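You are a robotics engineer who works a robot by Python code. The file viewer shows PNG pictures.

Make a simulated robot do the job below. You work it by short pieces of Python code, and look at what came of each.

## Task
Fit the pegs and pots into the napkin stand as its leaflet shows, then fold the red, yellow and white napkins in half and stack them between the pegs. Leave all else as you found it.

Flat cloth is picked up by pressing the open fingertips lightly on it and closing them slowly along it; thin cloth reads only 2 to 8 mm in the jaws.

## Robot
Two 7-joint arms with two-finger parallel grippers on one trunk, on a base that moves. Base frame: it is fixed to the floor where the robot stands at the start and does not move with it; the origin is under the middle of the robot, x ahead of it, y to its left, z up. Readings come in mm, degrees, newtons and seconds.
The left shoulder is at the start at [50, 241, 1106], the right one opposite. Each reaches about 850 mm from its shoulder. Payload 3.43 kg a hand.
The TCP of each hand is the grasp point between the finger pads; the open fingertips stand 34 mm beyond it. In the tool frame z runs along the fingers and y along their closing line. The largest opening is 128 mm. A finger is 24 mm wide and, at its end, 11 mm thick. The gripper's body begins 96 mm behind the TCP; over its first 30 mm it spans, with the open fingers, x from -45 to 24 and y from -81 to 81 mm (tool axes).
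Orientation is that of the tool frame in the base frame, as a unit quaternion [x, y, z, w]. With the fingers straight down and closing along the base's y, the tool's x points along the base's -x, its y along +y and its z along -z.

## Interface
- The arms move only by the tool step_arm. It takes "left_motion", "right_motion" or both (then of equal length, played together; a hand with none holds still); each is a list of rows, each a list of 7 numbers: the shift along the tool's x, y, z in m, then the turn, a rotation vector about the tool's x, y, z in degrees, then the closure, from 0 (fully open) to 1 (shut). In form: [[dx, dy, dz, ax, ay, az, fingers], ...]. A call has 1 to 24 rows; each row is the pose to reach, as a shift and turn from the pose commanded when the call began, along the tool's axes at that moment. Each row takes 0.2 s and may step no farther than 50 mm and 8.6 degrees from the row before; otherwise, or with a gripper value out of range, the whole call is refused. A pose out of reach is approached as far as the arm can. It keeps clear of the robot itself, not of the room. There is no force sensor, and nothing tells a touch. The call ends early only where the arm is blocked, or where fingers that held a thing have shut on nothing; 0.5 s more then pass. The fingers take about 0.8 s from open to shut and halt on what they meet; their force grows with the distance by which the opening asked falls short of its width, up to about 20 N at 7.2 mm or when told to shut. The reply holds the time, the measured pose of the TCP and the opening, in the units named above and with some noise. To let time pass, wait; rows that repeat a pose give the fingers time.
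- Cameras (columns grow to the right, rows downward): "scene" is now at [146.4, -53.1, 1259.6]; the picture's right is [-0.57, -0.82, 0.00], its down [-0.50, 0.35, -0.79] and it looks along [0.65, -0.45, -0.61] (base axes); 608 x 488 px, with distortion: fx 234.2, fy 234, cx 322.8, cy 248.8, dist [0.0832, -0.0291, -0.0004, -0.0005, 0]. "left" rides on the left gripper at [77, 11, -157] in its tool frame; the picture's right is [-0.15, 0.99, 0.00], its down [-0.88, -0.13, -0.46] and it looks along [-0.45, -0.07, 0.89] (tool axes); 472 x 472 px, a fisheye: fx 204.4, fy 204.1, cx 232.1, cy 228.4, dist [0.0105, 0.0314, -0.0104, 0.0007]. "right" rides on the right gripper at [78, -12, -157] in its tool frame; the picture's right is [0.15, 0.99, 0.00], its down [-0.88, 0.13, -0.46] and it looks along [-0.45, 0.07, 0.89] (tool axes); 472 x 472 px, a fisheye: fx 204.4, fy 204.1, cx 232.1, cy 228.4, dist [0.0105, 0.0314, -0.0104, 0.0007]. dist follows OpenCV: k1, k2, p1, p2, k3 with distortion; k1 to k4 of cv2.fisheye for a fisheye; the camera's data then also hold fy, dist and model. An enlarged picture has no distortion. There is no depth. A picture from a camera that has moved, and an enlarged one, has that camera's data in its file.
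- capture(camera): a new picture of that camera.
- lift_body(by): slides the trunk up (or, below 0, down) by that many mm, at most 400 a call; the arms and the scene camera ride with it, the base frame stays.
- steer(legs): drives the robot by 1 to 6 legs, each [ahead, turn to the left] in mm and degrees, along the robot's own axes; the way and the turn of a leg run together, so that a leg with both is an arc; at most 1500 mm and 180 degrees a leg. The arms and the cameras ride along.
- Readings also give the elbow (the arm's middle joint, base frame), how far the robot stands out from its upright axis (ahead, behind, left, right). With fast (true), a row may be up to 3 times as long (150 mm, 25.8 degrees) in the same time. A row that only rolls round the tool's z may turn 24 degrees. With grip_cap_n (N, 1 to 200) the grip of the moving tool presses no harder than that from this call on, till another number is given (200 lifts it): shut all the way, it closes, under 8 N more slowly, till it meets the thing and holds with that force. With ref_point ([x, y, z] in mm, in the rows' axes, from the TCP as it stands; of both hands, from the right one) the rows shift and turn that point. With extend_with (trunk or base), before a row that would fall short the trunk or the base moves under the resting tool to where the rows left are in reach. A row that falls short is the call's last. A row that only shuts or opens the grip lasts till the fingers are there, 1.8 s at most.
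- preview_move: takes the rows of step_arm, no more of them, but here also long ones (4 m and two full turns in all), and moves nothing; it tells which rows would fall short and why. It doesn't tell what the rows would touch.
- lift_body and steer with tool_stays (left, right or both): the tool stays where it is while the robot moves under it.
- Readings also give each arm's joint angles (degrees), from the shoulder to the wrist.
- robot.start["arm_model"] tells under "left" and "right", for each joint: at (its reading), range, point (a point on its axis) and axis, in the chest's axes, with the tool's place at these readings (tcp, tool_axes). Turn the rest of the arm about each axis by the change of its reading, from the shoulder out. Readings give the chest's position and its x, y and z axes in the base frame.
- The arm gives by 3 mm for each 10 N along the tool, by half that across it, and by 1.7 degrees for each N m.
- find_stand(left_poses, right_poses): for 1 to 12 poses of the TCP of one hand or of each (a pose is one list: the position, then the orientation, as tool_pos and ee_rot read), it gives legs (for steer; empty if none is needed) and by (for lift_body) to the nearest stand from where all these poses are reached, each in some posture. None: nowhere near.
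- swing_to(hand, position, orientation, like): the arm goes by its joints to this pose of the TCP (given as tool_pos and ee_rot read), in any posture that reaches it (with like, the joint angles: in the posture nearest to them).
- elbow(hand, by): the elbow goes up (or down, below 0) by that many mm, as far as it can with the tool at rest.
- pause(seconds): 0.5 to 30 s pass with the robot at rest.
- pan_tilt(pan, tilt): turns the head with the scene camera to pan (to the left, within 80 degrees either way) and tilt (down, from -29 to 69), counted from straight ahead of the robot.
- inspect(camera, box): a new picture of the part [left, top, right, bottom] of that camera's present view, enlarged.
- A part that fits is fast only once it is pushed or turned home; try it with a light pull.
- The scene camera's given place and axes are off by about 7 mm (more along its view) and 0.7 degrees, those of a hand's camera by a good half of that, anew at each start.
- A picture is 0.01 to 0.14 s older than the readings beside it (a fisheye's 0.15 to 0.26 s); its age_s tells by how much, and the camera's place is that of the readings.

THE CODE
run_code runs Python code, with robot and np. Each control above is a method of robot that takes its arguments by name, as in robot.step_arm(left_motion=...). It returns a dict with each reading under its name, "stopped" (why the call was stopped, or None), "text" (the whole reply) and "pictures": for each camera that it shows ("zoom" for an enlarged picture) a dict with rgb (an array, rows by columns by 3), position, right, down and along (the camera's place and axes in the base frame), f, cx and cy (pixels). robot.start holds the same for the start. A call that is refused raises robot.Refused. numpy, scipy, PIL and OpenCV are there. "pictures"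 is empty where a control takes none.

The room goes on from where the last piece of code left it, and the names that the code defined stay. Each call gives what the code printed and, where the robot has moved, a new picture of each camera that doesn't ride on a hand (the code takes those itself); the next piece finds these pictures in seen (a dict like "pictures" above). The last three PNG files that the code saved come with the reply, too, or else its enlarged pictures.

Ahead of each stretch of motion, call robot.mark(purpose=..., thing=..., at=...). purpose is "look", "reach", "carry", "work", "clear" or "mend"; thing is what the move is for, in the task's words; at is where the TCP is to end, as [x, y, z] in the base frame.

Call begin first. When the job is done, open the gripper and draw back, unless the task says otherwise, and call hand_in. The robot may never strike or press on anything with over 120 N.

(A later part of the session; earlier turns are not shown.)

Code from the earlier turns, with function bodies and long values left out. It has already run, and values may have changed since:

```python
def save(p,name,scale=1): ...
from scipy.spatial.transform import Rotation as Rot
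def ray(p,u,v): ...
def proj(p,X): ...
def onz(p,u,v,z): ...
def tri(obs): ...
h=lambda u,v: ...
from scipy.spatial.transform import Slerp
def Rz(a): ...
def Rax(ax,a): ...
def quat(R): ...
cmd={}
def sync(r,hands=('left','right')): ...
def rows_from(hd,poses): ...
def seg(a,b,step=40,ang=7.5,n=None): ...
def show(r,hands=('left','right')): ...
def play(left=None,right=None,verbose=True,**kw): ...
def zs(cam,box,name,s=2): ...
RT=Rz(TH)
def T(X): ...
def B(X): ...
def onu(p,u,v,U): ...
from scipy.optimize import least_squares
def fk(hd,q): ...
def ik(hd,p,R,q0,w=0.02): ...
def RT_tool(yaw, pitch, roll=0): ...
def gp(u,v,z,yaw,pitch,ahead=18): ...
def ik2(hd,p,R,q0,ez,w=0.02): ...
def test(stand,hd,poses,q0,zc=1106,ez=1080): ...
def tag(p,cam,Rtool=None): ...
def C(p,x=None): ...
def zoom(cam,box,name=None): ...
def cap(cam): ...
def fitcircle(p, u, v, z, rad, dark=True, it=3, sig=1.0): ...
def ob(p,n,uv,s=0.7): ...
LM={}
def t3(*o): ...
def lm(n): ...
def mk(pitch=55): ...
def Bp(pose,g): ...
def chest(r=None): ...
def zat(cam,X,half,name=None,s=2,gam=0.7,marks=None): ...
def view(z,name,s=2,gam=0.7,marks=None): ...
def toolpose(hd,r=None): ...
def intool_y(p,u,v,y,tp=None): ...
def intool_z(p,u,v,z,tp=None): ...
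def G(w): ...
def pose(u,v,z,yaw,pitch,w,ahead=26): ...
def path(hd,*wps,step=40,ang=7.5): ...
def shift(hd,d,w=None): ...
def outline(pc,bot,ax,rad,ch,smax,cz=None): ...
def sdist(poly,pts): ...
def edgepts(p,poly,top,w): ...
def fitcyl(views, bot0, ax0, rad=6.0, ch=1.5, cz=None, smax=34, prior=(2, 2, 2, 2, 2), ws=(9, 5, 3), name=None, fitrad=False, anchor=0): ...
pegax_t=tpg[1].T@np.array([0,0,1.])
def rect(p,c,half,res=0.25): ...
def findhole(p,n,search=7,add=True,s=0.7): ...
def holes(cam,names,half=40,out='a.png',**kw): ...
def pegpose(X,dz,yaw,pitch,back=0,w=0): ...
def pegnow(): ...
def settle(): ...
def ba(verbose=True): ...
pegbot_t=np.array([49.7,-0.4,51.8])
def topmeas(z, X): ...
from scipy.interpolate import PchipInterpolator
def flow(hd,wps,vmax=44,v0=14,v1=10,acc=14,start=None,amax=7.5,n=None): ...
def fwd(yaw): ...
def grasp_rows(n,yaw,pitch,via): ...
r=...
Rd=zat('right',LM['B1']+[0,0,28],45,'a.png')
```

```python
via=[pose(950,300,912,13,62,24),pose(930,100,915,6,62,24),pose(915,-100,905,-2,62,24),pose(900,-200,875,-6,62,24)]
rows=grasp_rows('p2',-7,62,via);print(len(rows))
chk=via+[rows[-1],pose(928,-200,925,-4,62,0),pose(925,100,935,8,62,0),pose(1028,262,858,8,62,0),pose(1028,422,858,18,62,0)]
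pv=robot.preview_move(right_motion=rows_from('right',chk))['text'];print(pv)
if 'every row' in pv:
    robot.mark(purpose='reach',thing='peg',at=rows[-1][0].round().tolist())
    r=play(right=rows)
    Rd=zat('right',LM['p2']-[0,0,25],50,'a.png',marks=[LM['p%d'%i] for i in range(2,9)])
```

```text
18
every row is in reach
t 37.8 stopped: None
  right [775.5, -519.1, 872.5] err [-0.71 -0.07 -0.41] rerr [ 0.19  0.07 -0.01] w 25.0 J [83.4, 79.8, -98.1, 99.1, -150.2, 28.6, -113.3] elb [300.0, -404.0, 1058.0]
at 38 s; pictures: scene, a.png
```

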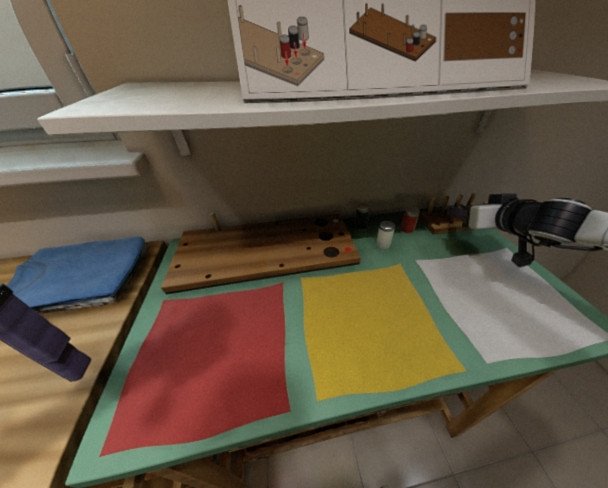

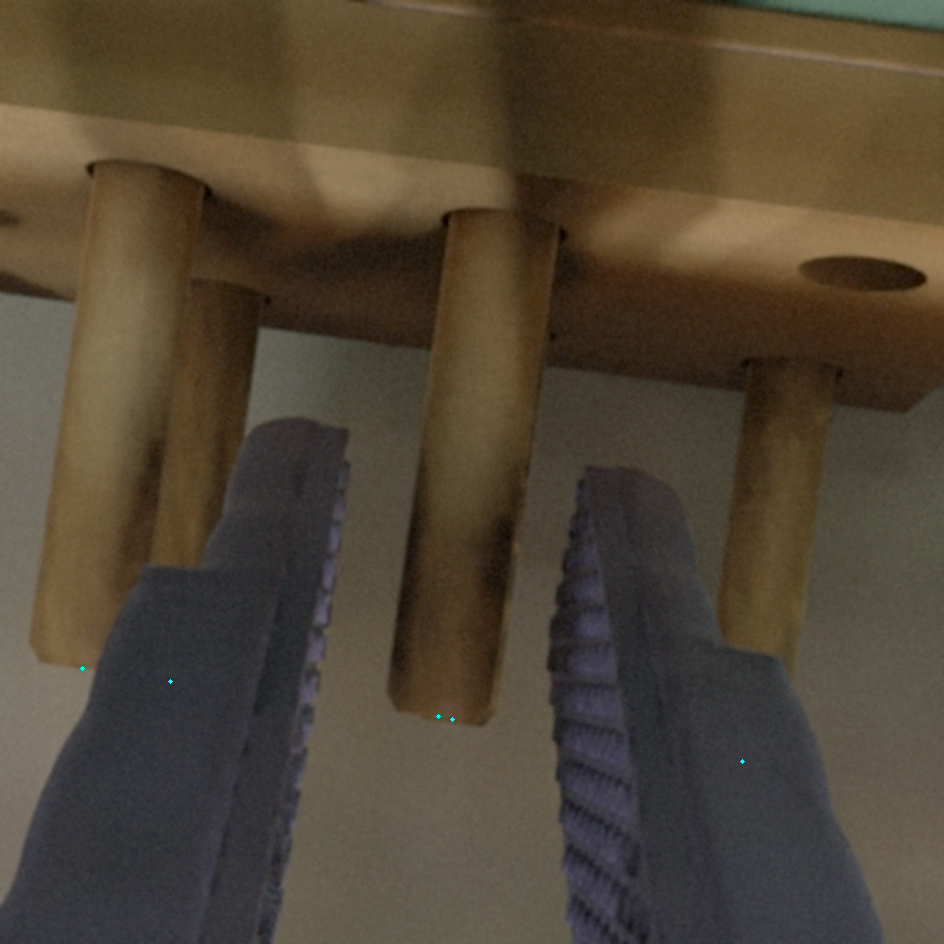

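```python
def take(n):
    global pegbot_t,pegax_t
    r=play(right=[shift('right',[0,0,0],0)],verbose=False);print('width',r['right_width'],r['stopped'])
    P_,R_=toolpose('right');pegax_t=R_.T@np.array([0,0,1.])
    X=LM[n].copy();X[2]=805.3
    pegbot_t=R_.T@(X-P_);print('in hand',pegbot_t);pegbot_t[1]=-0.4
    assert 9<r['right_width']<13
def carry(hole,yaw,pitch,via,hover=4.5):
    up=[shift('right',[0,0,22])]
    rows=flow('right',up+via+[pegpose(LM[hole],hover+14,yaw,pitch,back=4),pegpose(LM[hole],hover,yaw,pitch)],v0=10,v1=8)
    robot.mark(purpose='carry',thing='peg',at=rows[-1][0].round().tolist())
    r=play(right=rows);return r
def check(hole,others):
    global pegbot_t
    settle()
    res=holes('right',[hole]+others,half=39,out='b.png',add=False,search=5)
    ob_=[(z,n,proj(C(z),X)[0]) for n,(X,z) in res.items()]
    def f(d): return np.r_[np.concatenate([(proj(C(z),LM[n]+d)[0]-uv)/(0.7 if n==hole else 2.0) for z,n,uv in ob_]),d/[1,1,0.6]]
    d=least_squares(f,np.zeros(3),loss='soft_l1').x;print('stand shift',T(d))
    z=zat('right',LM[hole]+[0,0,24],42,'a.png')
    b_,a_=fitcyl([z],*pegnow(),smax=36,prior=(.5,2,2,2,.3))
    P_,R_=toolpose('right');pegbot_t=R_.T@(b_-P_);print('in hand',pegbot_t,'peg-hole',T(b_-LM[hole]-d))
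    return LM[hole]+d,res
take('p2')
carry('B2',8,62,[pose(927,-200,918,-5,62,0),pose(925,-100,934,-2,62,0),pose(930,60,934,4,62,0),pose(975,200,918,8,62,0)])
X,res=check('B2',['R2','R1','hw','hk','L2'])
```

```text
width 10.8 None
in hand [48.48  0.32 52.42]
t 42.2 stopped: None
  right [1032.3, -99.8, 896.0] err [-0.7  -0.08 -0.92] rerr [ 0.13 -0.12  0.17] w 10.8 J [86.0, 13.8, -95.7, 77.7, -153.6, 56.6, -99.9] elb [601.0, -251.0, 1046.0]
B2 off [-0.31  0.24] rad 6.41 e 0.08 sc 0.74
R2 off [-0.65  0.38] rad 6.25 e 0.07 sc 0.83
R1 off [-0.48  0.35] rad 6.35 e 0.01 sc 1.39
hw off [-0.62  0.29] rad 20.13 e 0.07 sc 0.94
hk off [-0.53  0.24] rad 20.20 e 0.10 sc 1.20
L2 off [-0.64 -1.16] rad 6.11 e 0.37 sc 1.11
stand shift [-0.33  0.22 -0.04]
fit shift [0.01 0.02 0.4 ] tilt [ 0.19 -0.02] rad 5.82 cost 10.1
in hand [48.11 -0.38 52.24] peg-hole [ 0.35 -0.04  4.65]
at 43 s; pictures: scene, b.png, a.png
```

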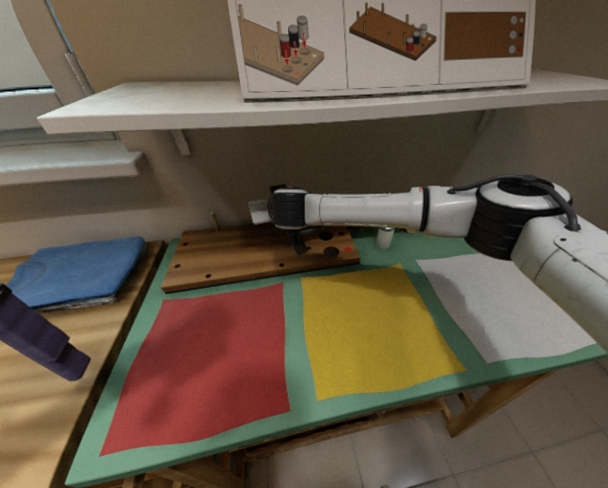

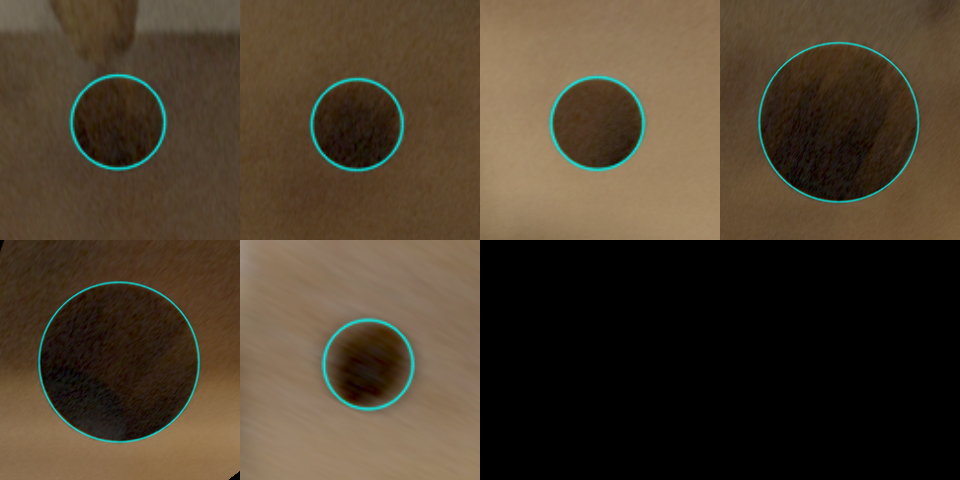

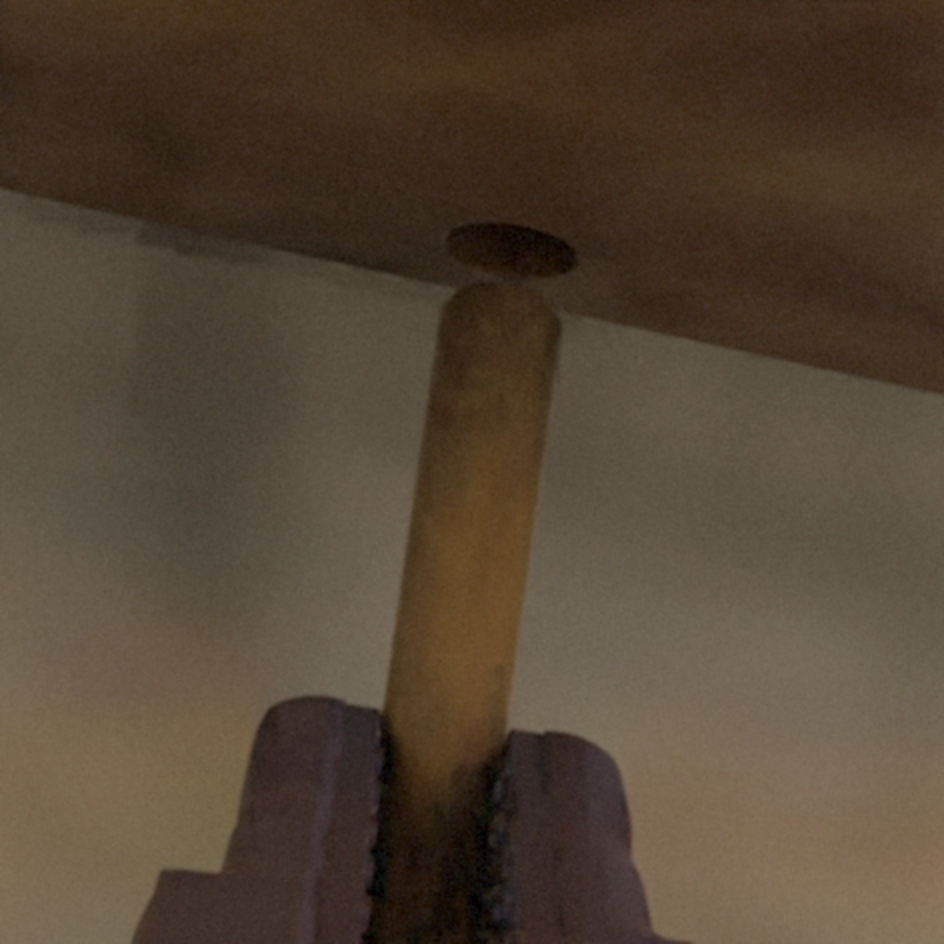

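```python
def insert(hole,X,yaw,pitch):
    robot.mark(purpose='work',thing='peg',at=pegpose(X,-17,yaw,pitch)[0].round().tolist())
    r=play(right=[pegpose(X,dz,yaw,pitch) for dz in (1.5,-1.5,-6,-12,-17,-21)])
    d=T(pegnow()[0]-X);print('peg-hole',d)
    z=zat('right',X+[0,0,28],45,'a.png');t=topmeas(z,X);print('top above stand',t)
    return d[2]<-15.3 and 51.5<t<54.6
def release(yaw,thing='peg'):
    robot.mark(purpose='clear',thing=thing,at=shift('right',-32*fwd(yaw)+[0,0,20])[0].round().tolist())
    r=play(right=[shift('right',[0,0,4.3],0),shift('right',[0,0,4.3],19)],verbose=False);print('opened',r['right_width'])
    assert r['right_width']>15
    return [shift('right',-18*fwd(yaw)+[0,0,8],19),shift('right',-40*fwd(yaw)+[0,0,24],24)]
ok=insert('B2',X,8,62);print(ok)
```

```text
t 44.2 stopped: None
  right [1032.7, -99.4, 875.4] err [-0.04  0.02  4.42] rerr [ 0.03 -0.52  0.26] w 10.8 J [83.8, 13.4, -96.7, 76.6, -156.9, 55.4, -97.8] elb [601.0, -248.0, 1034.0]
peg-hole [  0.5    0.35 -16.37]
top above stand 53.4
True
at 44 s; pictures: scene, a.png
```

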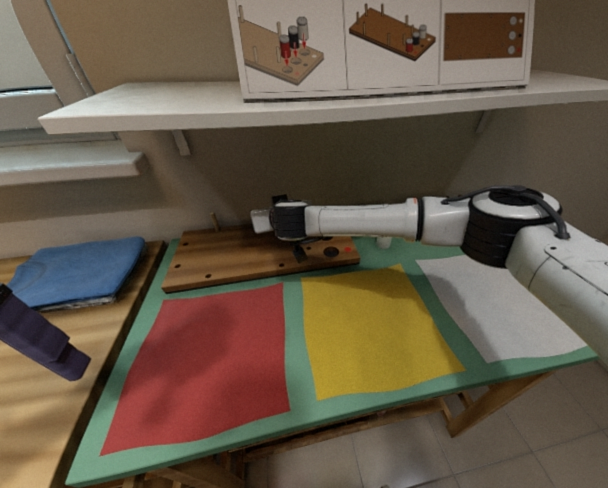

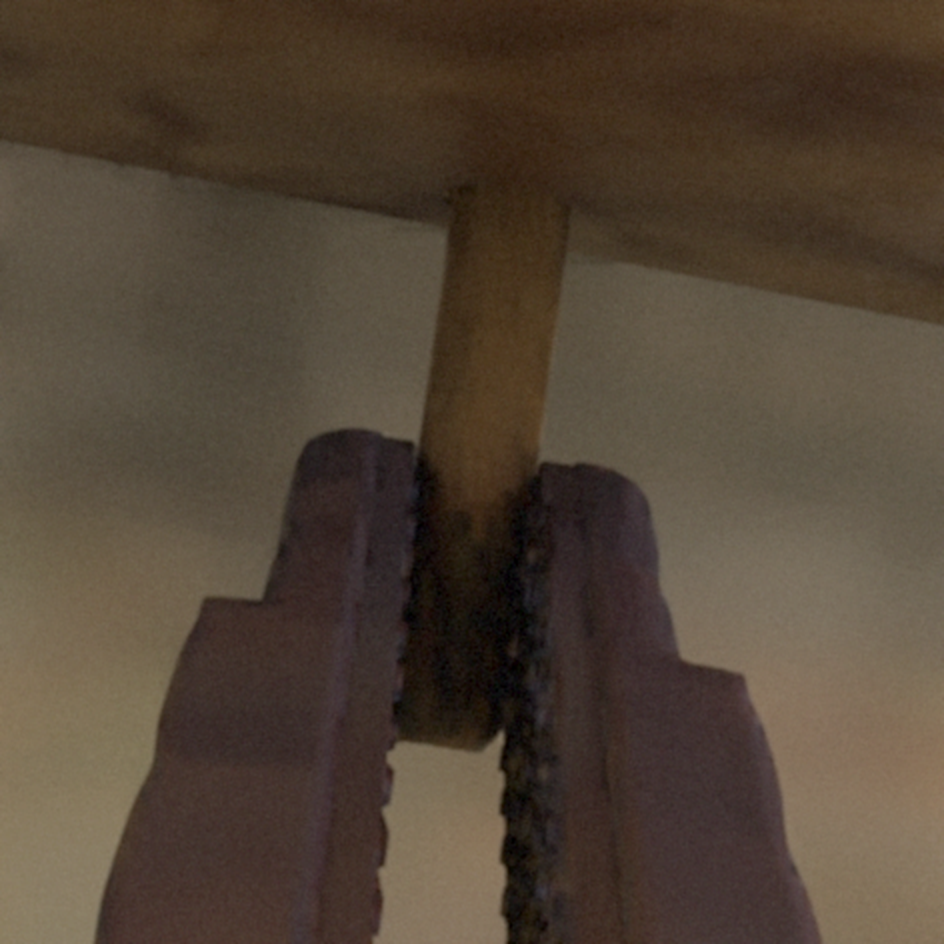

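```python
def pose(u,v,z,yaw,pitch,w,ahead=23): return Bp(gp(u,v,z,yaw,pitch,ahead),G(w))
def fetch(n,yaw,pitch,via,chk):
    rows=grasp_rows(n,yaw,pitch,via)
    pv=robot.preview_move(right_motion=rows_from('right',via+[rows[-1]]+chk))['text'];print(pv)
    assert 'every row' in pv
    robot.mark(purpose='reach',thing='peg',at=rows[-1][0].round().tolist())
    r=play(right=rows)
    z=zat('right',LM[n]-[0,0,25],50,'c.png',marks=[LM['p%d'%i] for i in range(2,9)])
    return z
out=release(8)
z=fetch('p3',-10,55,out+[pose(950,120,912,4,60,24),pose(918,-100,905,-4,57,24),pose(900,-235,878,-9,55,24)],
  [pose(926,-200,925,-5,55,0),pose(920,100,935,10,55,0),pose(855,423,858,30,55,0)])
```

```text
opened 19.0
every row is in reach
t 49.1 stopped: None
  right [765.5, -556.8, 874.3] err [0.04 0.08 0.41] rerr [0.26 0.1  0.2 ] w 24.0 J [91.0, 78.3, -101.7, 91.2, -126.5, 32.0, -134.1] elb [308.0, -405.0, 1067.0]
at 49 s; pictures: scene, c.png
```

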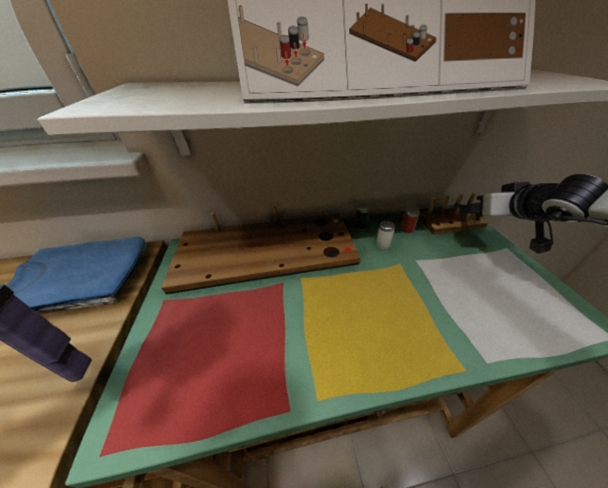

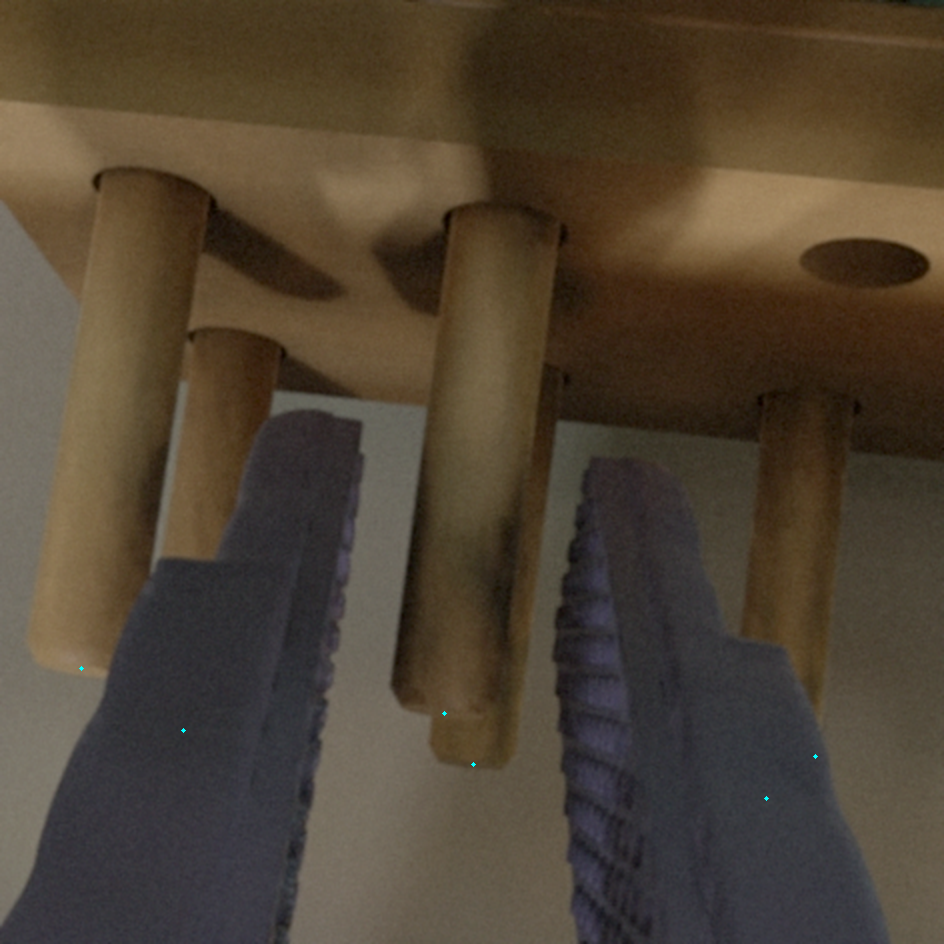

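```python
Pp=np.array([lm('p%d'%i)[:2] for i in range(1,9)]);ij=np.array([[i//4,i%4] for i in range(8)],float)
s=least_squares(lambda x:((np.c_[ij[:,0]*x[3],-ij[:,1]*x[4]]@Rz(x[2])[:2,:2].T+x[:2])-Pp).ravel(),[930,-184,0,50,40]);print(s.x,s.fun.reshape(-1,2).T)
for i in range(2,8): LM['p%d'%(i+1)]=B(np.r_[Pp[i]+0.7*s.fun.reshape(-1,2)[i],876.1])
take('p3')
carry('F1',30,55,[pose(926,-235,918,-8,55,0),pose(922,-130,934,-3,55,0),pose(915,50,934,8,55,0),pose(880,300,915,24,55,0)])
X,res=check('F1',['L1','L2','F2','R1'])
```

```text
[ 930.73 -184.89   -1.69   50.18   39.95] [[ 0.15 -0.14  0.07 -0.08  0.23 -0.34 -0.16  0.28]
 [-0.36  0.21 -0.    0.09  0.02  0.36 -0.12 -0.19]]
width 10.8 None
in hand [45.45  0.06 54.94]
t 54.2 stopped: None
  right [930.0, 102.2, 898.1] err [ 0.   -0.01 -0.14] rerr [0.02 0.22 0.12] w 10.8 J [89.2, 4.7, -96.7, 95.2, -144.9, 62.4, -102.0] elb [623.0, -206.0, 1070.0]
F1 off [-0.95 -0.75] rad 6.33 e 0.06 sc 1.71
L1 off [-1.56 -1.5 ] rad 6.17 e 0.12 sc 1.20
L2 off [-1.67 -2.23] rad 5.35 e 0.37 sc 0.42
F2 off [-0.83 -0.26] rad 6.21 e 0.16 sc 1.16
R1 off [-0.73 -0.25] rad 6.30 e 0.14 sc 1.03
stand shift [-0.38 -0.42 -0.35]
fit shift [ 0.03 -0.1   0.24] tilt [0.32 0.01] rad 5.91 cost 18.2
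in hand [45.26 -0.5  54.78] peg-hole [ 0.42 -0.16  5.18]
at 55 s; pictures: scene, b.png, a.png
```

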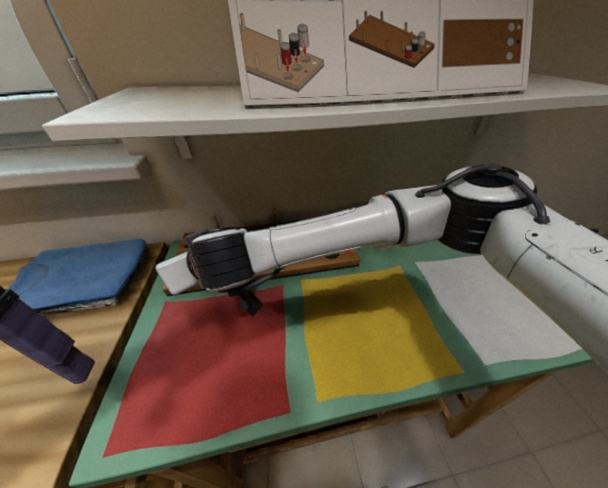

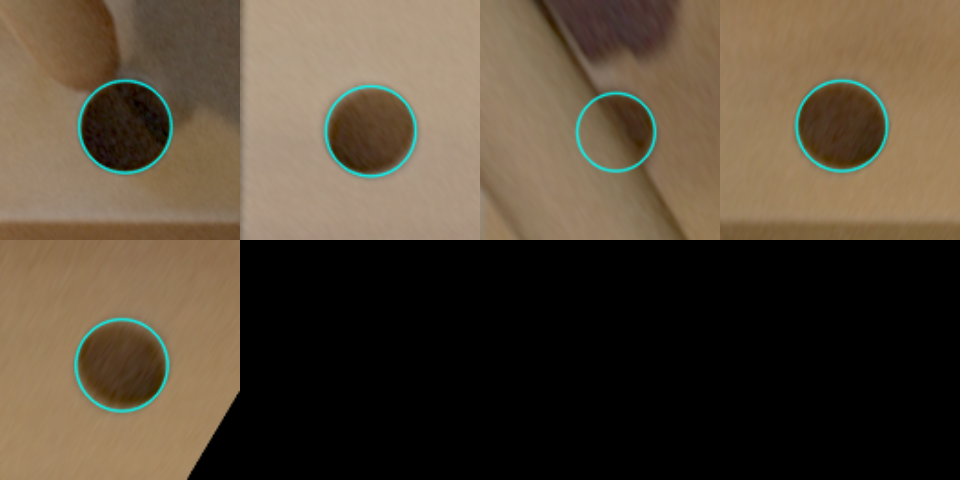

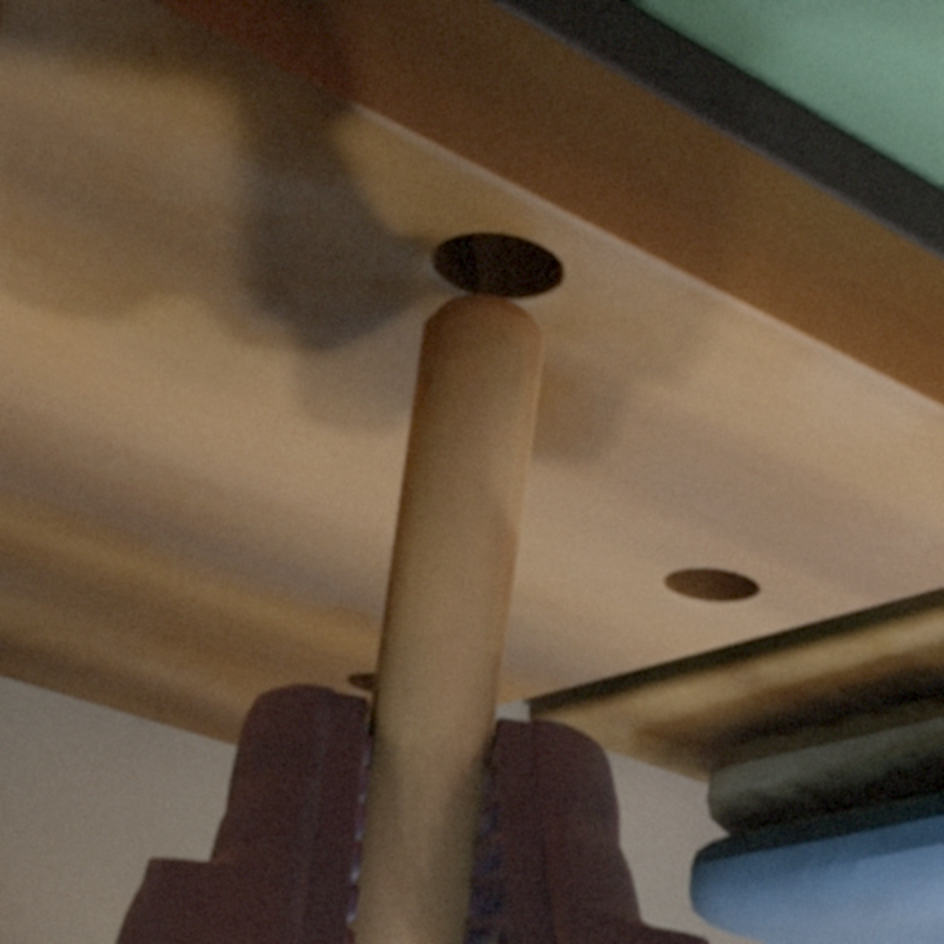

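```python
ok=insert('F1',X,30,55);assert ok
out=release(30)
z=fetch('p4',-12,55,out+[pose(850,290,910,22,55,24),pose(905,80,915,8,55,24),pose(915,-100,905,-3,55,24),pose(898,-270,878,-11,55,24)],
  [pose(926,-200,925,-5,55,0),pose(920,50,935,10,55,0),pose(855,263,858,22,55,0)])
take('p4')
carry('F2',22,55,[pose(925,-275,918,-10,55,0),pose(922,-140,934,-3,55,0),pose(912,20,934,8,55,0),pose(875,180,918,18,55,0)])
X,res=check('F2',['R1','R2','hr','hk','L1'])
```

```text
t 56.3 stopped: None
  right [928.9, 102.4, 876.8] err [-0.6   0.35  4.65] rerr [-0.03 -0.4   0.06] w 10.8 J [86.8, 4.4, -98.5, 94.8, -149.0, 61.5, -100.0] elb [623.0, -205.0, 1056.0]
peg-hole [ -0.24   0.27 -16.22]
top above stand 54.4
opened 19.0
every row is in reach
t 62.1 stopped: None
  right [751.0, -593.5, 874.0] err [-0.11 -0.    0.11] rerr [0.28 0.03 0.06] w 24.0 J [88.0, 78.8, -99.5, 85.4, -121.6, 29.1, -140.1] elb [306.0, -405.0, 1070.0]
width 10.8 None
in hand [45.3  -0.31 55.15]
t 66.6 stopped: None
  right [874.0, -45.2, 897.7] err [-0.18 -0.15 -0.55] rerr [ 0.12 -0.08  0.  ] w 10.8 J [89.5, 29.9, -97.6, 117.0, -148.6, 66.1, -98.6] elb [548.0, -319.0, 1070.0]
F2 off [-0.74 -0.59] rad 6.37 e 0.06 sc 1.74
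R1 off [-0.93 -0.43] rad 6.28 e 0.07 sc 1.09
R2 off [-0.69 -0.5 ] rad 6.42 e 0.07 sc 0.77
hr off [-0.62 -0.38] rad 20.18 e 0.08 sc 0.98
hk off [-0.53 -0.47] rad 20.21 e 0.13 sc 1.15
L1 off [ 0.77 -4.14] rad 8.90 e 0.93 sc 0.15
stand shift [-0.2  -0.39 -0.28]
fit shift [ 0.03 -0.13  0.5 ] tilt [ 0.18 -0.01] rad 5.89 cost 36.6
in hand [44.9  -0.53 54.84] peg-hole [ 0.18 -0.31  5.04]
at 67 s; pictures: scene, c.png, b.png, a.png
```

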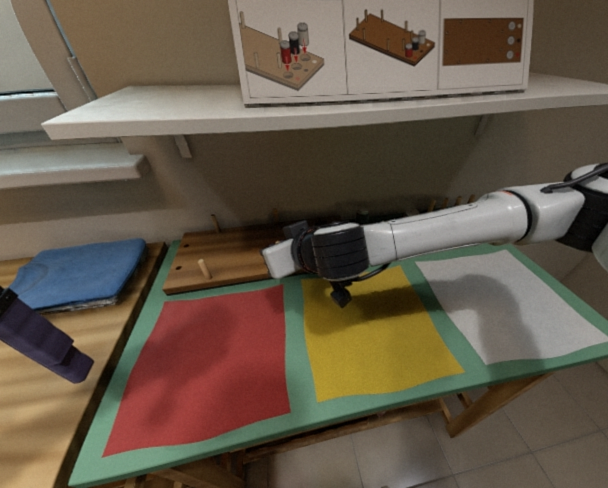

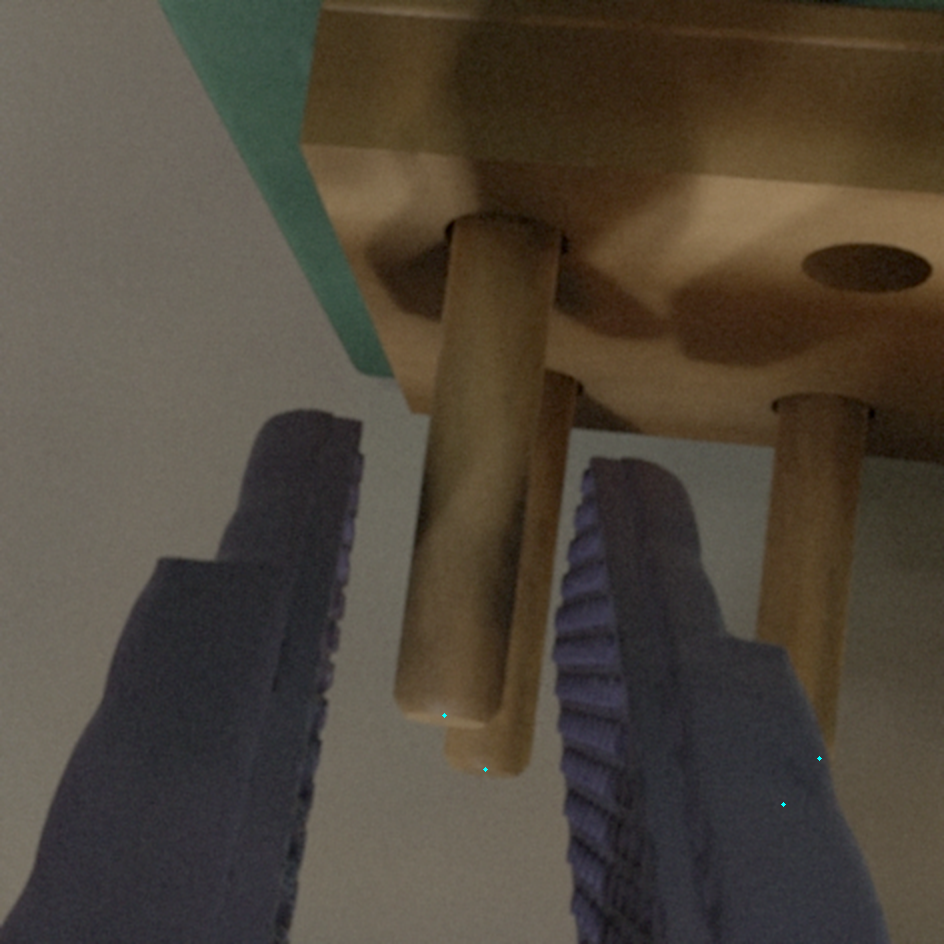

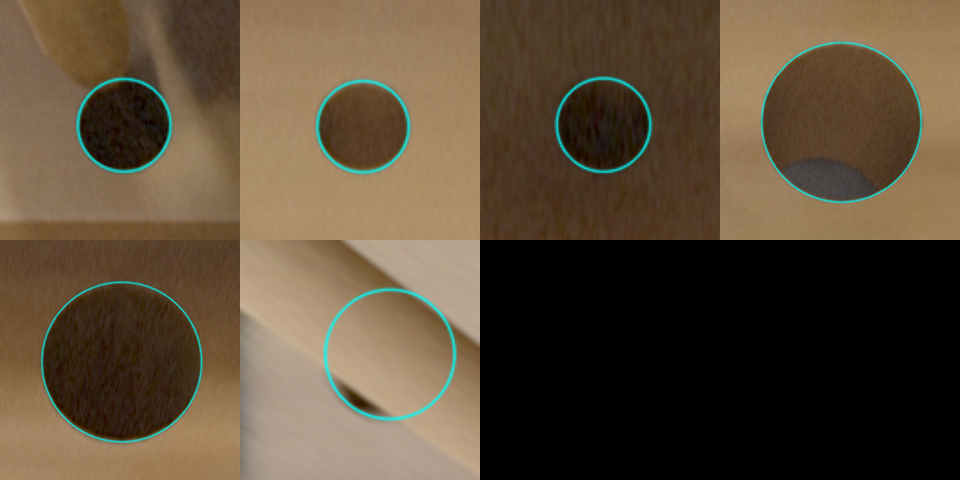

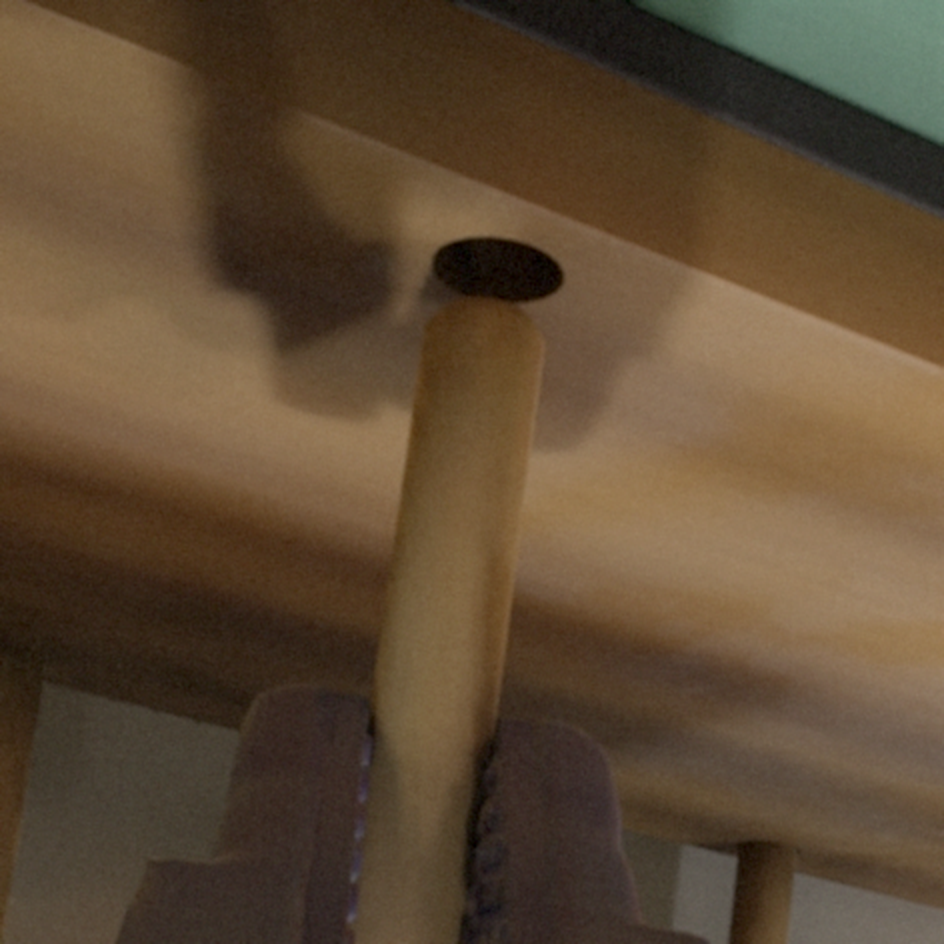

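```python
def insert(hole,X,yaw,pitch):
    robot.mark(purpose='work',thing='peg',at=pegpose(X,-17,yaw,pitch)[0].round().tolist())
    r=play(right=[pegpose(X,dz,yaw,pitch) for dz in (1.5,-1.5,-6,-12,-17,-21)])
    d=T(pegnow()[0]-X);print('peg-hole',d)
    z=zat('right',X+[0,0,28],45,'a.png');t=topmeas(z,X);print('top above stand',t)
    return d[2]<-15.3 and 51.5<t<55.3
ok=insert('F2',X,22,55);assert ok
out=release(22)
z=fetch('p5',-5,55,out+[pose(850,140,912,14,55,24),pose(905,0,915,5,55,24),pose(935,-125,902,-3,55,24)],
  [pose(945,-170,925,-5,55,0),pose(920,50,935,10,55,0),pose(982,494,858,35,55,0)])
take('p5')
carry('L2',35,55,[pose(955,-178,916,-4,55,0),pose(932,-125,935,-2,55,0),pose(925,50,934,9,55,0),pose(938,300,922,24,55,0),pose(962,445,908,33,55,0)])
X,res=check('L2',['L1','R2'])
```

```text
t 68.6 stopped: None
  right [873.2, -45.3, 876.7] err [-0.67 -0.09  4.73] rerr [-0.07 -0.44 -0.1 ] w 10.8 J [86.8, 29.7, -99.1, 116.5, -153.0, 65.4, -97.1] elb [549.0, -318.0, 1056.0]
peg-hole [ -0.07  -0.25 -16.12]
top above stand 54.5
opened 19.0
every row is in reach
t 73.1 stopped: None
  right [840.6, -503.5, 874.0] err [-0.26 -0.86  0.11] rerr [ 0.19 -0.06  0.1 ] w 24.0 J [90.3, 66.7, -102.2, 86.9, -129.4, 32.4, -129.2] elb [371.0, -404.0, 1071.0]
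width 10.8 None
in hand [45.67  0.48 55.07]
t 78.3 stopped: None
  right [1074.0, 123.8, 898.3] err [ 0.07 -0.13 -0.19] rerr [ 0.27 -0.01 -0.08] w 10.8 J [87.7, -15.3, -96.3, 43.9, -121.6, 36.9, -136.8] elb [643.0, -100.0, 1062.0]
L2 off [-1.02 -0.68] rad 6.29 e 0.06 sc 1.41
L1 off [-0.69 -0.58] rad 6.33 e 0.06 sc 1.81
R2 off [ 2.1  -0.66] rad 2.73 e 0.39 sc 0.00
stand shift [0.76 0.84 0.29]
fit shift [ 0.03 -0.36 -0.09] tilt [0.1  0.01] rad 5.91 cost 12.0
in hand [45.84 -0.71 54.97] peg-hole [-0.76 -1.13  4.06]
at 79 s; pictures: scene, c.png, b.png, a.png
```

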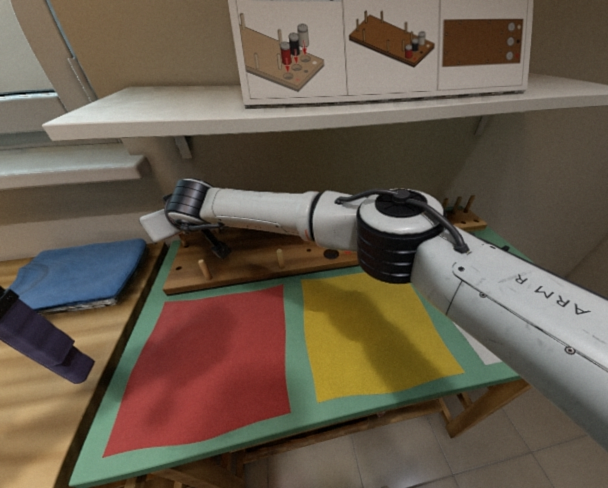

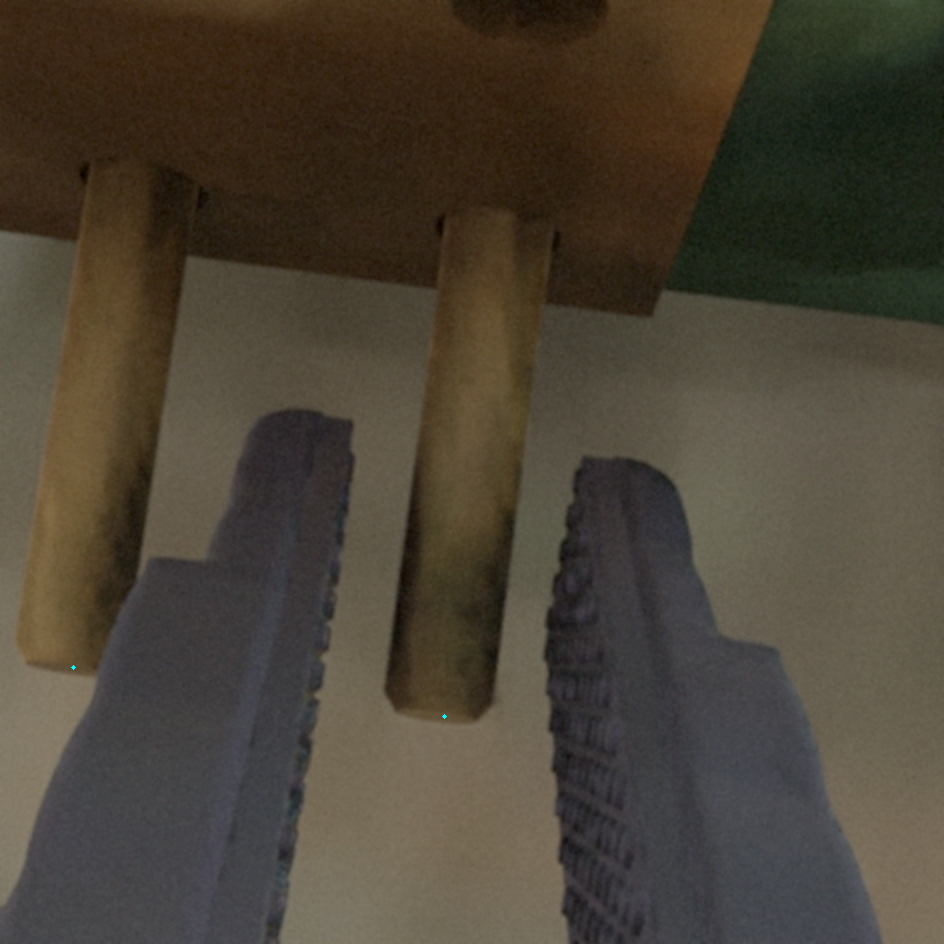

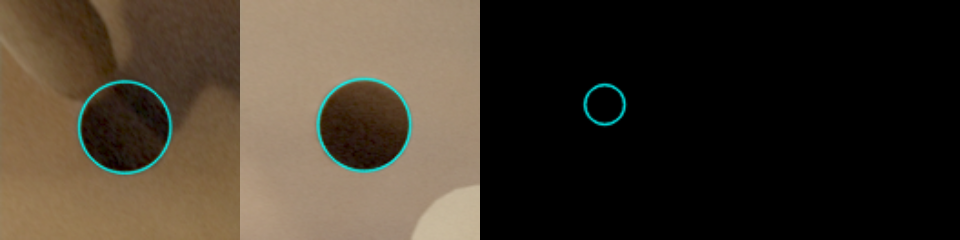

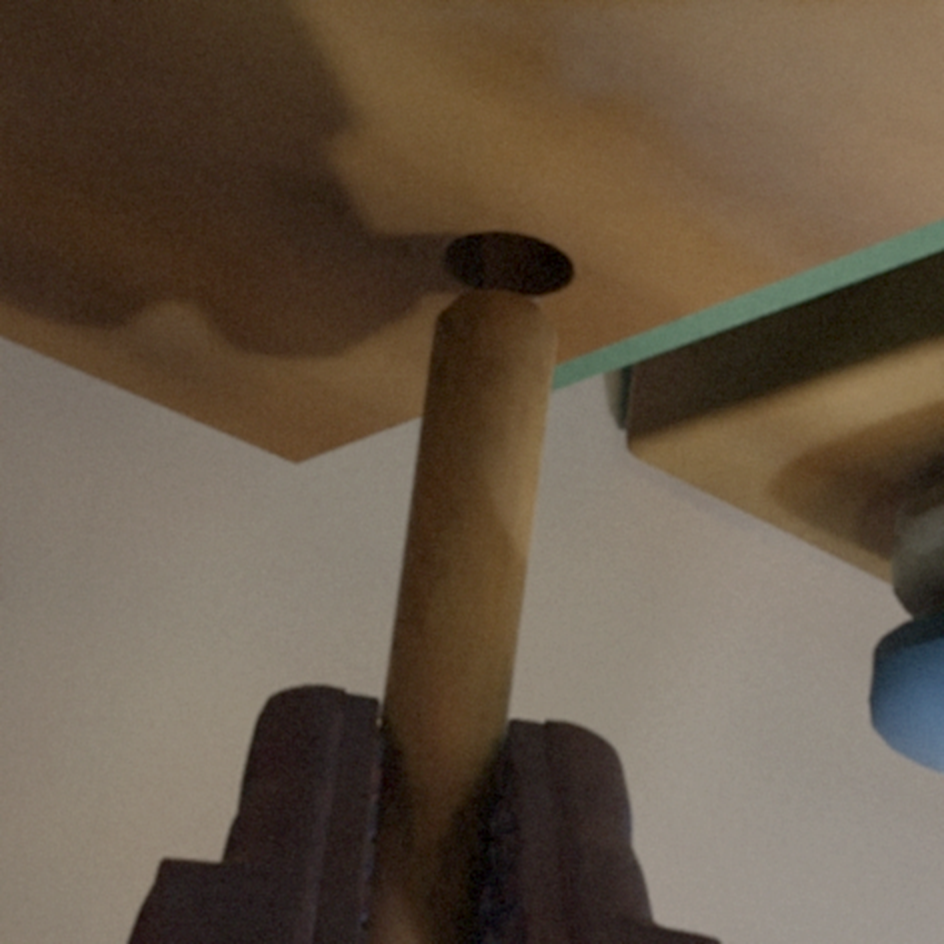

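```python
def standshift(res,hole):
    ob_=[]
    for n,(X,z) in res.items():
        uv=proj(C(z),X)[0]
        if not(20<uv[0]<450 and 20<uv[1]<450): continue
        _,r_,e=fitcircle(z,*uv,X[2],20.2 if n[0]=='h' else 6.3)
        if abs(r_-(20.2 if n[0]=='h' else 6.3))<0.35 and e<0.2: ob_.append((z,n,uv))
    def f(d): return np.r_[np.concatenate([(proj(C(z),LM[n]+d)[0]-uv)/(0.7 if n==hole else 2.0) for z,n,uv in ob_]),d/[1,1,0.6]]
    d=least_squares(f,np.zeros(3),loss='soft_l1').x;print('stand shift',T(d),[o[1] for o in ob_]);return d
def check(hole,others):
    global pegbot_t
    settle()
    res=holes('right',[hole]+others,half=39,out='b.png',add=False,search=5)
    d=standshift(res,hole)
    z=zat('right',LM[hole]+[0,0,24],42,'a.png')
    b_,a_=fitcyl([z],*pegnow(),smax=36,prior=(.5,2,2,2,.3))
    P_,R_=toolpose('right');pegbot_t=R_.T@(b_-P_);print('in hand',pegbot_t,'peg-hole',T(b_-LM[hole]-d))
    return LM[hole]+d,res
X=LM['L2']+standshift(res,'L2')
ok=insert('L2',X,35,55);assert ok
out=release(35)
z=fetch('p6',-7,55,out+[pose(935,400,912,30,55,24),pose(925,200,915,17,55,24),pose(922,0,915,5,55,24),pose(935,-150,902,-4,55,24)],
  [pose(945,-210,925,-5,55,0),pose(920,50,935,10,55,0),pose(903,494,858,30,55,0)])
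take('p6')
carry('L1',30,55,[pose(953,-217,916,-6,55,0),pose(930,-140,935,-2,55,0),pose(922,50,934,9,55,0),pose(918,300,925,22,55,0),pose(908,440,915,28,55,0)])
X,res=check('L1',[])
```

```text
stand shift [-0.45 -0.24 -0.35] ['L2', 'L1']
t 80.2 stopped: None
  right [1073.7, 124.1, 876.9] err [ 0.18 -0.11  4.18] rerr [ 0.31 -0.26 -0.08] w 10.8 J [85.4, -15.9, -97.8, 42.7, -123.8, 34.8, -135.3] elb [643.0, -97.0, 1050.0]
peg-hole [  0.39   0.39 -16.72]
top above stand 53.2
opened 19.0
every row is in reach
t 85.8 stopped: None
  right [825.4, -539.7, 873.8] err [-1.1  -0.38 -0.09] rerr [ 0.17 -0.07 -0.16] w 24.0 J [92.3, 67.9, -105.5, 82.9, -125.4, 29.4, -132.7] elb [364.0, -405.0, 1077.0]
width 10.8 None
in hand [45.37 -0.54 54.92]
t 91.1 stopped: None
  right [998.7, 153.2, 898.5] err [-0.18 -0.11  0.34] rerr [ 0.31 -0.11 -0.14] w 10.8 J [90.6, -10.3, -99.1, 69.9, -138.5, 52.6, -107.5] elb [642.0, -128.0, 1076.0]
L1 off [-0.82 -0.36] rad 6.34 e 0.06 sc 1.65
stand shift [-0.38 -0.08 -0.26] ['L1']
fit shift [ 0.05 -0.39  0.38] tilt [ 0.06 -0.01] rad 5.95 cost 37.1
in hand [45.15 -0.76 54.58] peg-hole [ 0.11 -0.16  5.43]
at 92 s; pictures: scene, c.png, b.png, a.png
```

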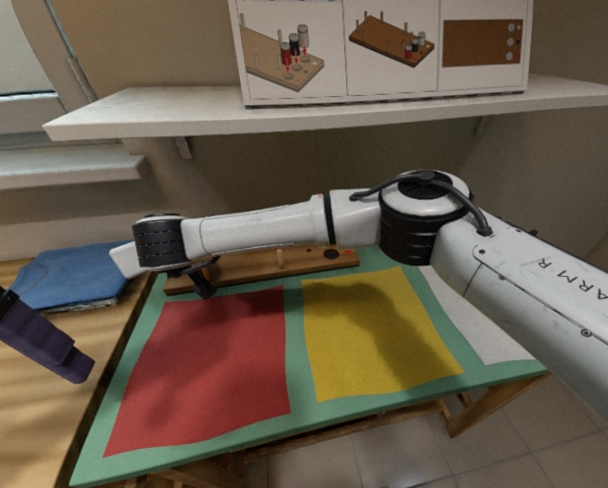

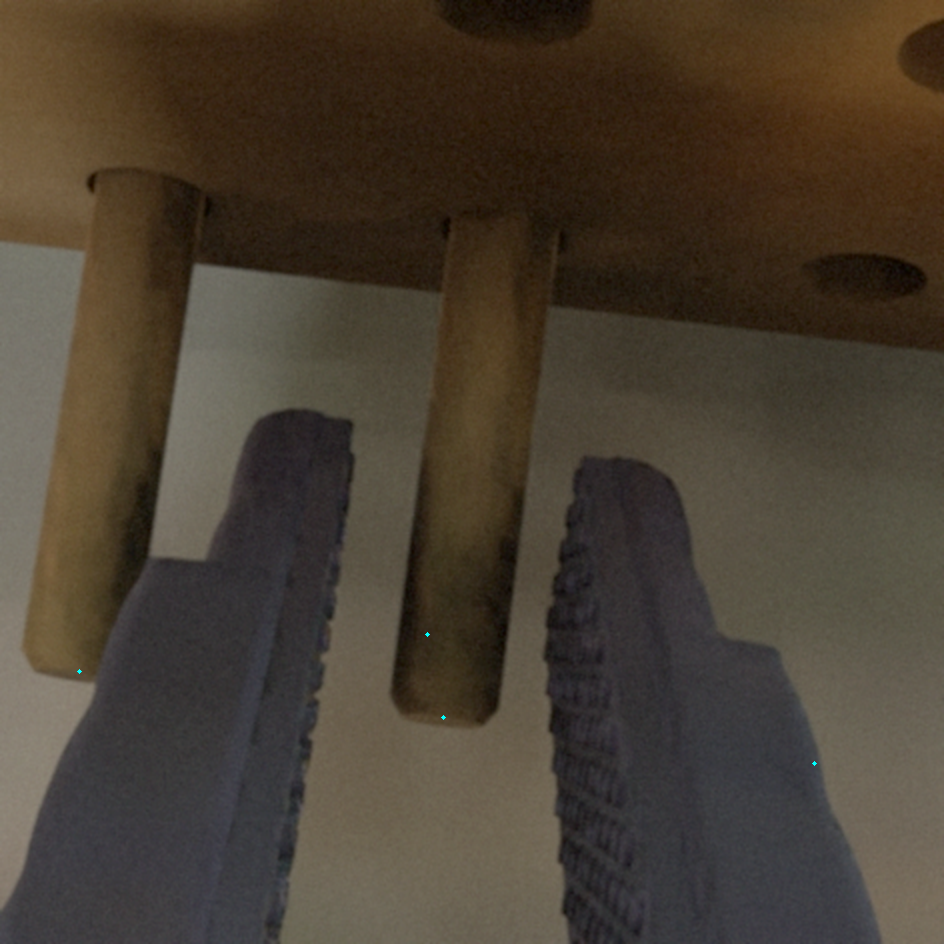

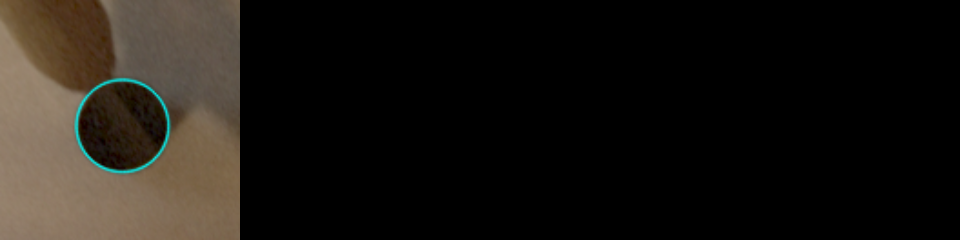

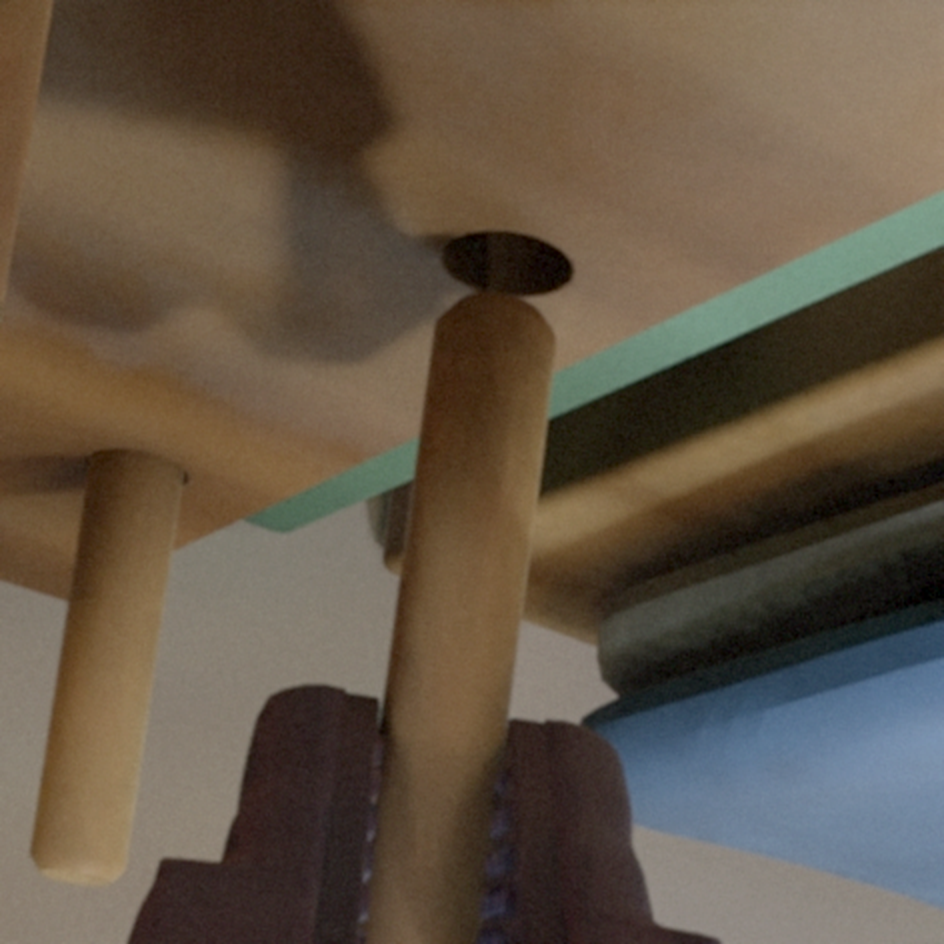

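```python
ok=insert('L1',X,30,55);assert ok
release(30)
out=[shift('right',-10*fwd(30)+[0,0,20],19),shift('right',-14*fwd(30)+[0,0,48],24)]
z=fetch('p7',-10,55,out+[pose(900,400,918,27,55,24),pose(915,200,918,17,55,24),pose(922,0,915,5,55,24),pose(932,-170,902,-5,55,24)],
  [pose(945,-250,925,-5,55,0),pose(920,50,935,10,55,0),pose(981,191,858,12,55,0)])
take('p7')
carry('R2',12,55,[pose(952,-255,916,-9,55,0),pose(930,-150,935,-3,55,0),pose(930,20,934,6,55,0),pose(958,135,915,10,55,0)])
X,res=check('R2',['R1','hr','hk','hw'])
```

```text
t 93.0 stopped: None
  right [998.9, 153.6, 876.5] err [ 0.32 -0.15  4.48] rerr [-0.04 -0.24 -0.2 ] w 10.8 J [88.4, -11.0, -100.9, 68.7, -141.2, 51.5, -105.8] elb [642.0, -124.0, 1064.1]
peg-hole [  0.67  -0.04 -16.45]
top above stand 53.0
opened 19.0
every row is in reach
t 99.0 stopped: None
  right [811.6, -575.5, 874.2] err [-0.61 -0.07  0.31] rerr [-0.09  0.2   0.15] w 24.0 J [93.7, 68.4, -107.7, 78.2, -121.1, 27.6, -136.6] elb [361.0, -405.0, 1079.0]
width 10.8 None
in hand [45.2   0.44 55.5 ]
t 103.3 stopped: None
  right [967.7, -153.0, 897.8] err [-0.27  0.15 -0.56] rerr [ 0.06 -0.29 -0.1 ] w 10.8 J [93.1, 29.3, -101.9, 93.9, -142.2, 53.3, -103.9] elb [550.0, -317.0, 1086.0]
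R2 off [-0.53 -0.14] rad 6.33 e 0.09 sc 0.90
R1 off [-0.42 -0.07] rad 6.40 e 0.01 sc 1.46
hr off [-0.35 -0.12] rad 20.29 e 0.01 sc 1.26
hk off [-0.52 -0.09] rad 20.19 e 0.06 sc 1.15
hw off [-0.42 -0.19] rad 20.17 e 0.07 sc 1.11
stand shift [-0.3  -0.09 -0.1 ] ['R2', 'R1', 'hr', 'hk', 'hw']
fit shift [ 0.01 -0.19  0.34] tilt [-0.22  0.01] rad 6.0 cost 18.8
in hand [44.93 -0.58 55.28] peg-hole [0.29 0.2  4.79]
at 104 s; pictures: scene, c.png, b.png, a.png
```

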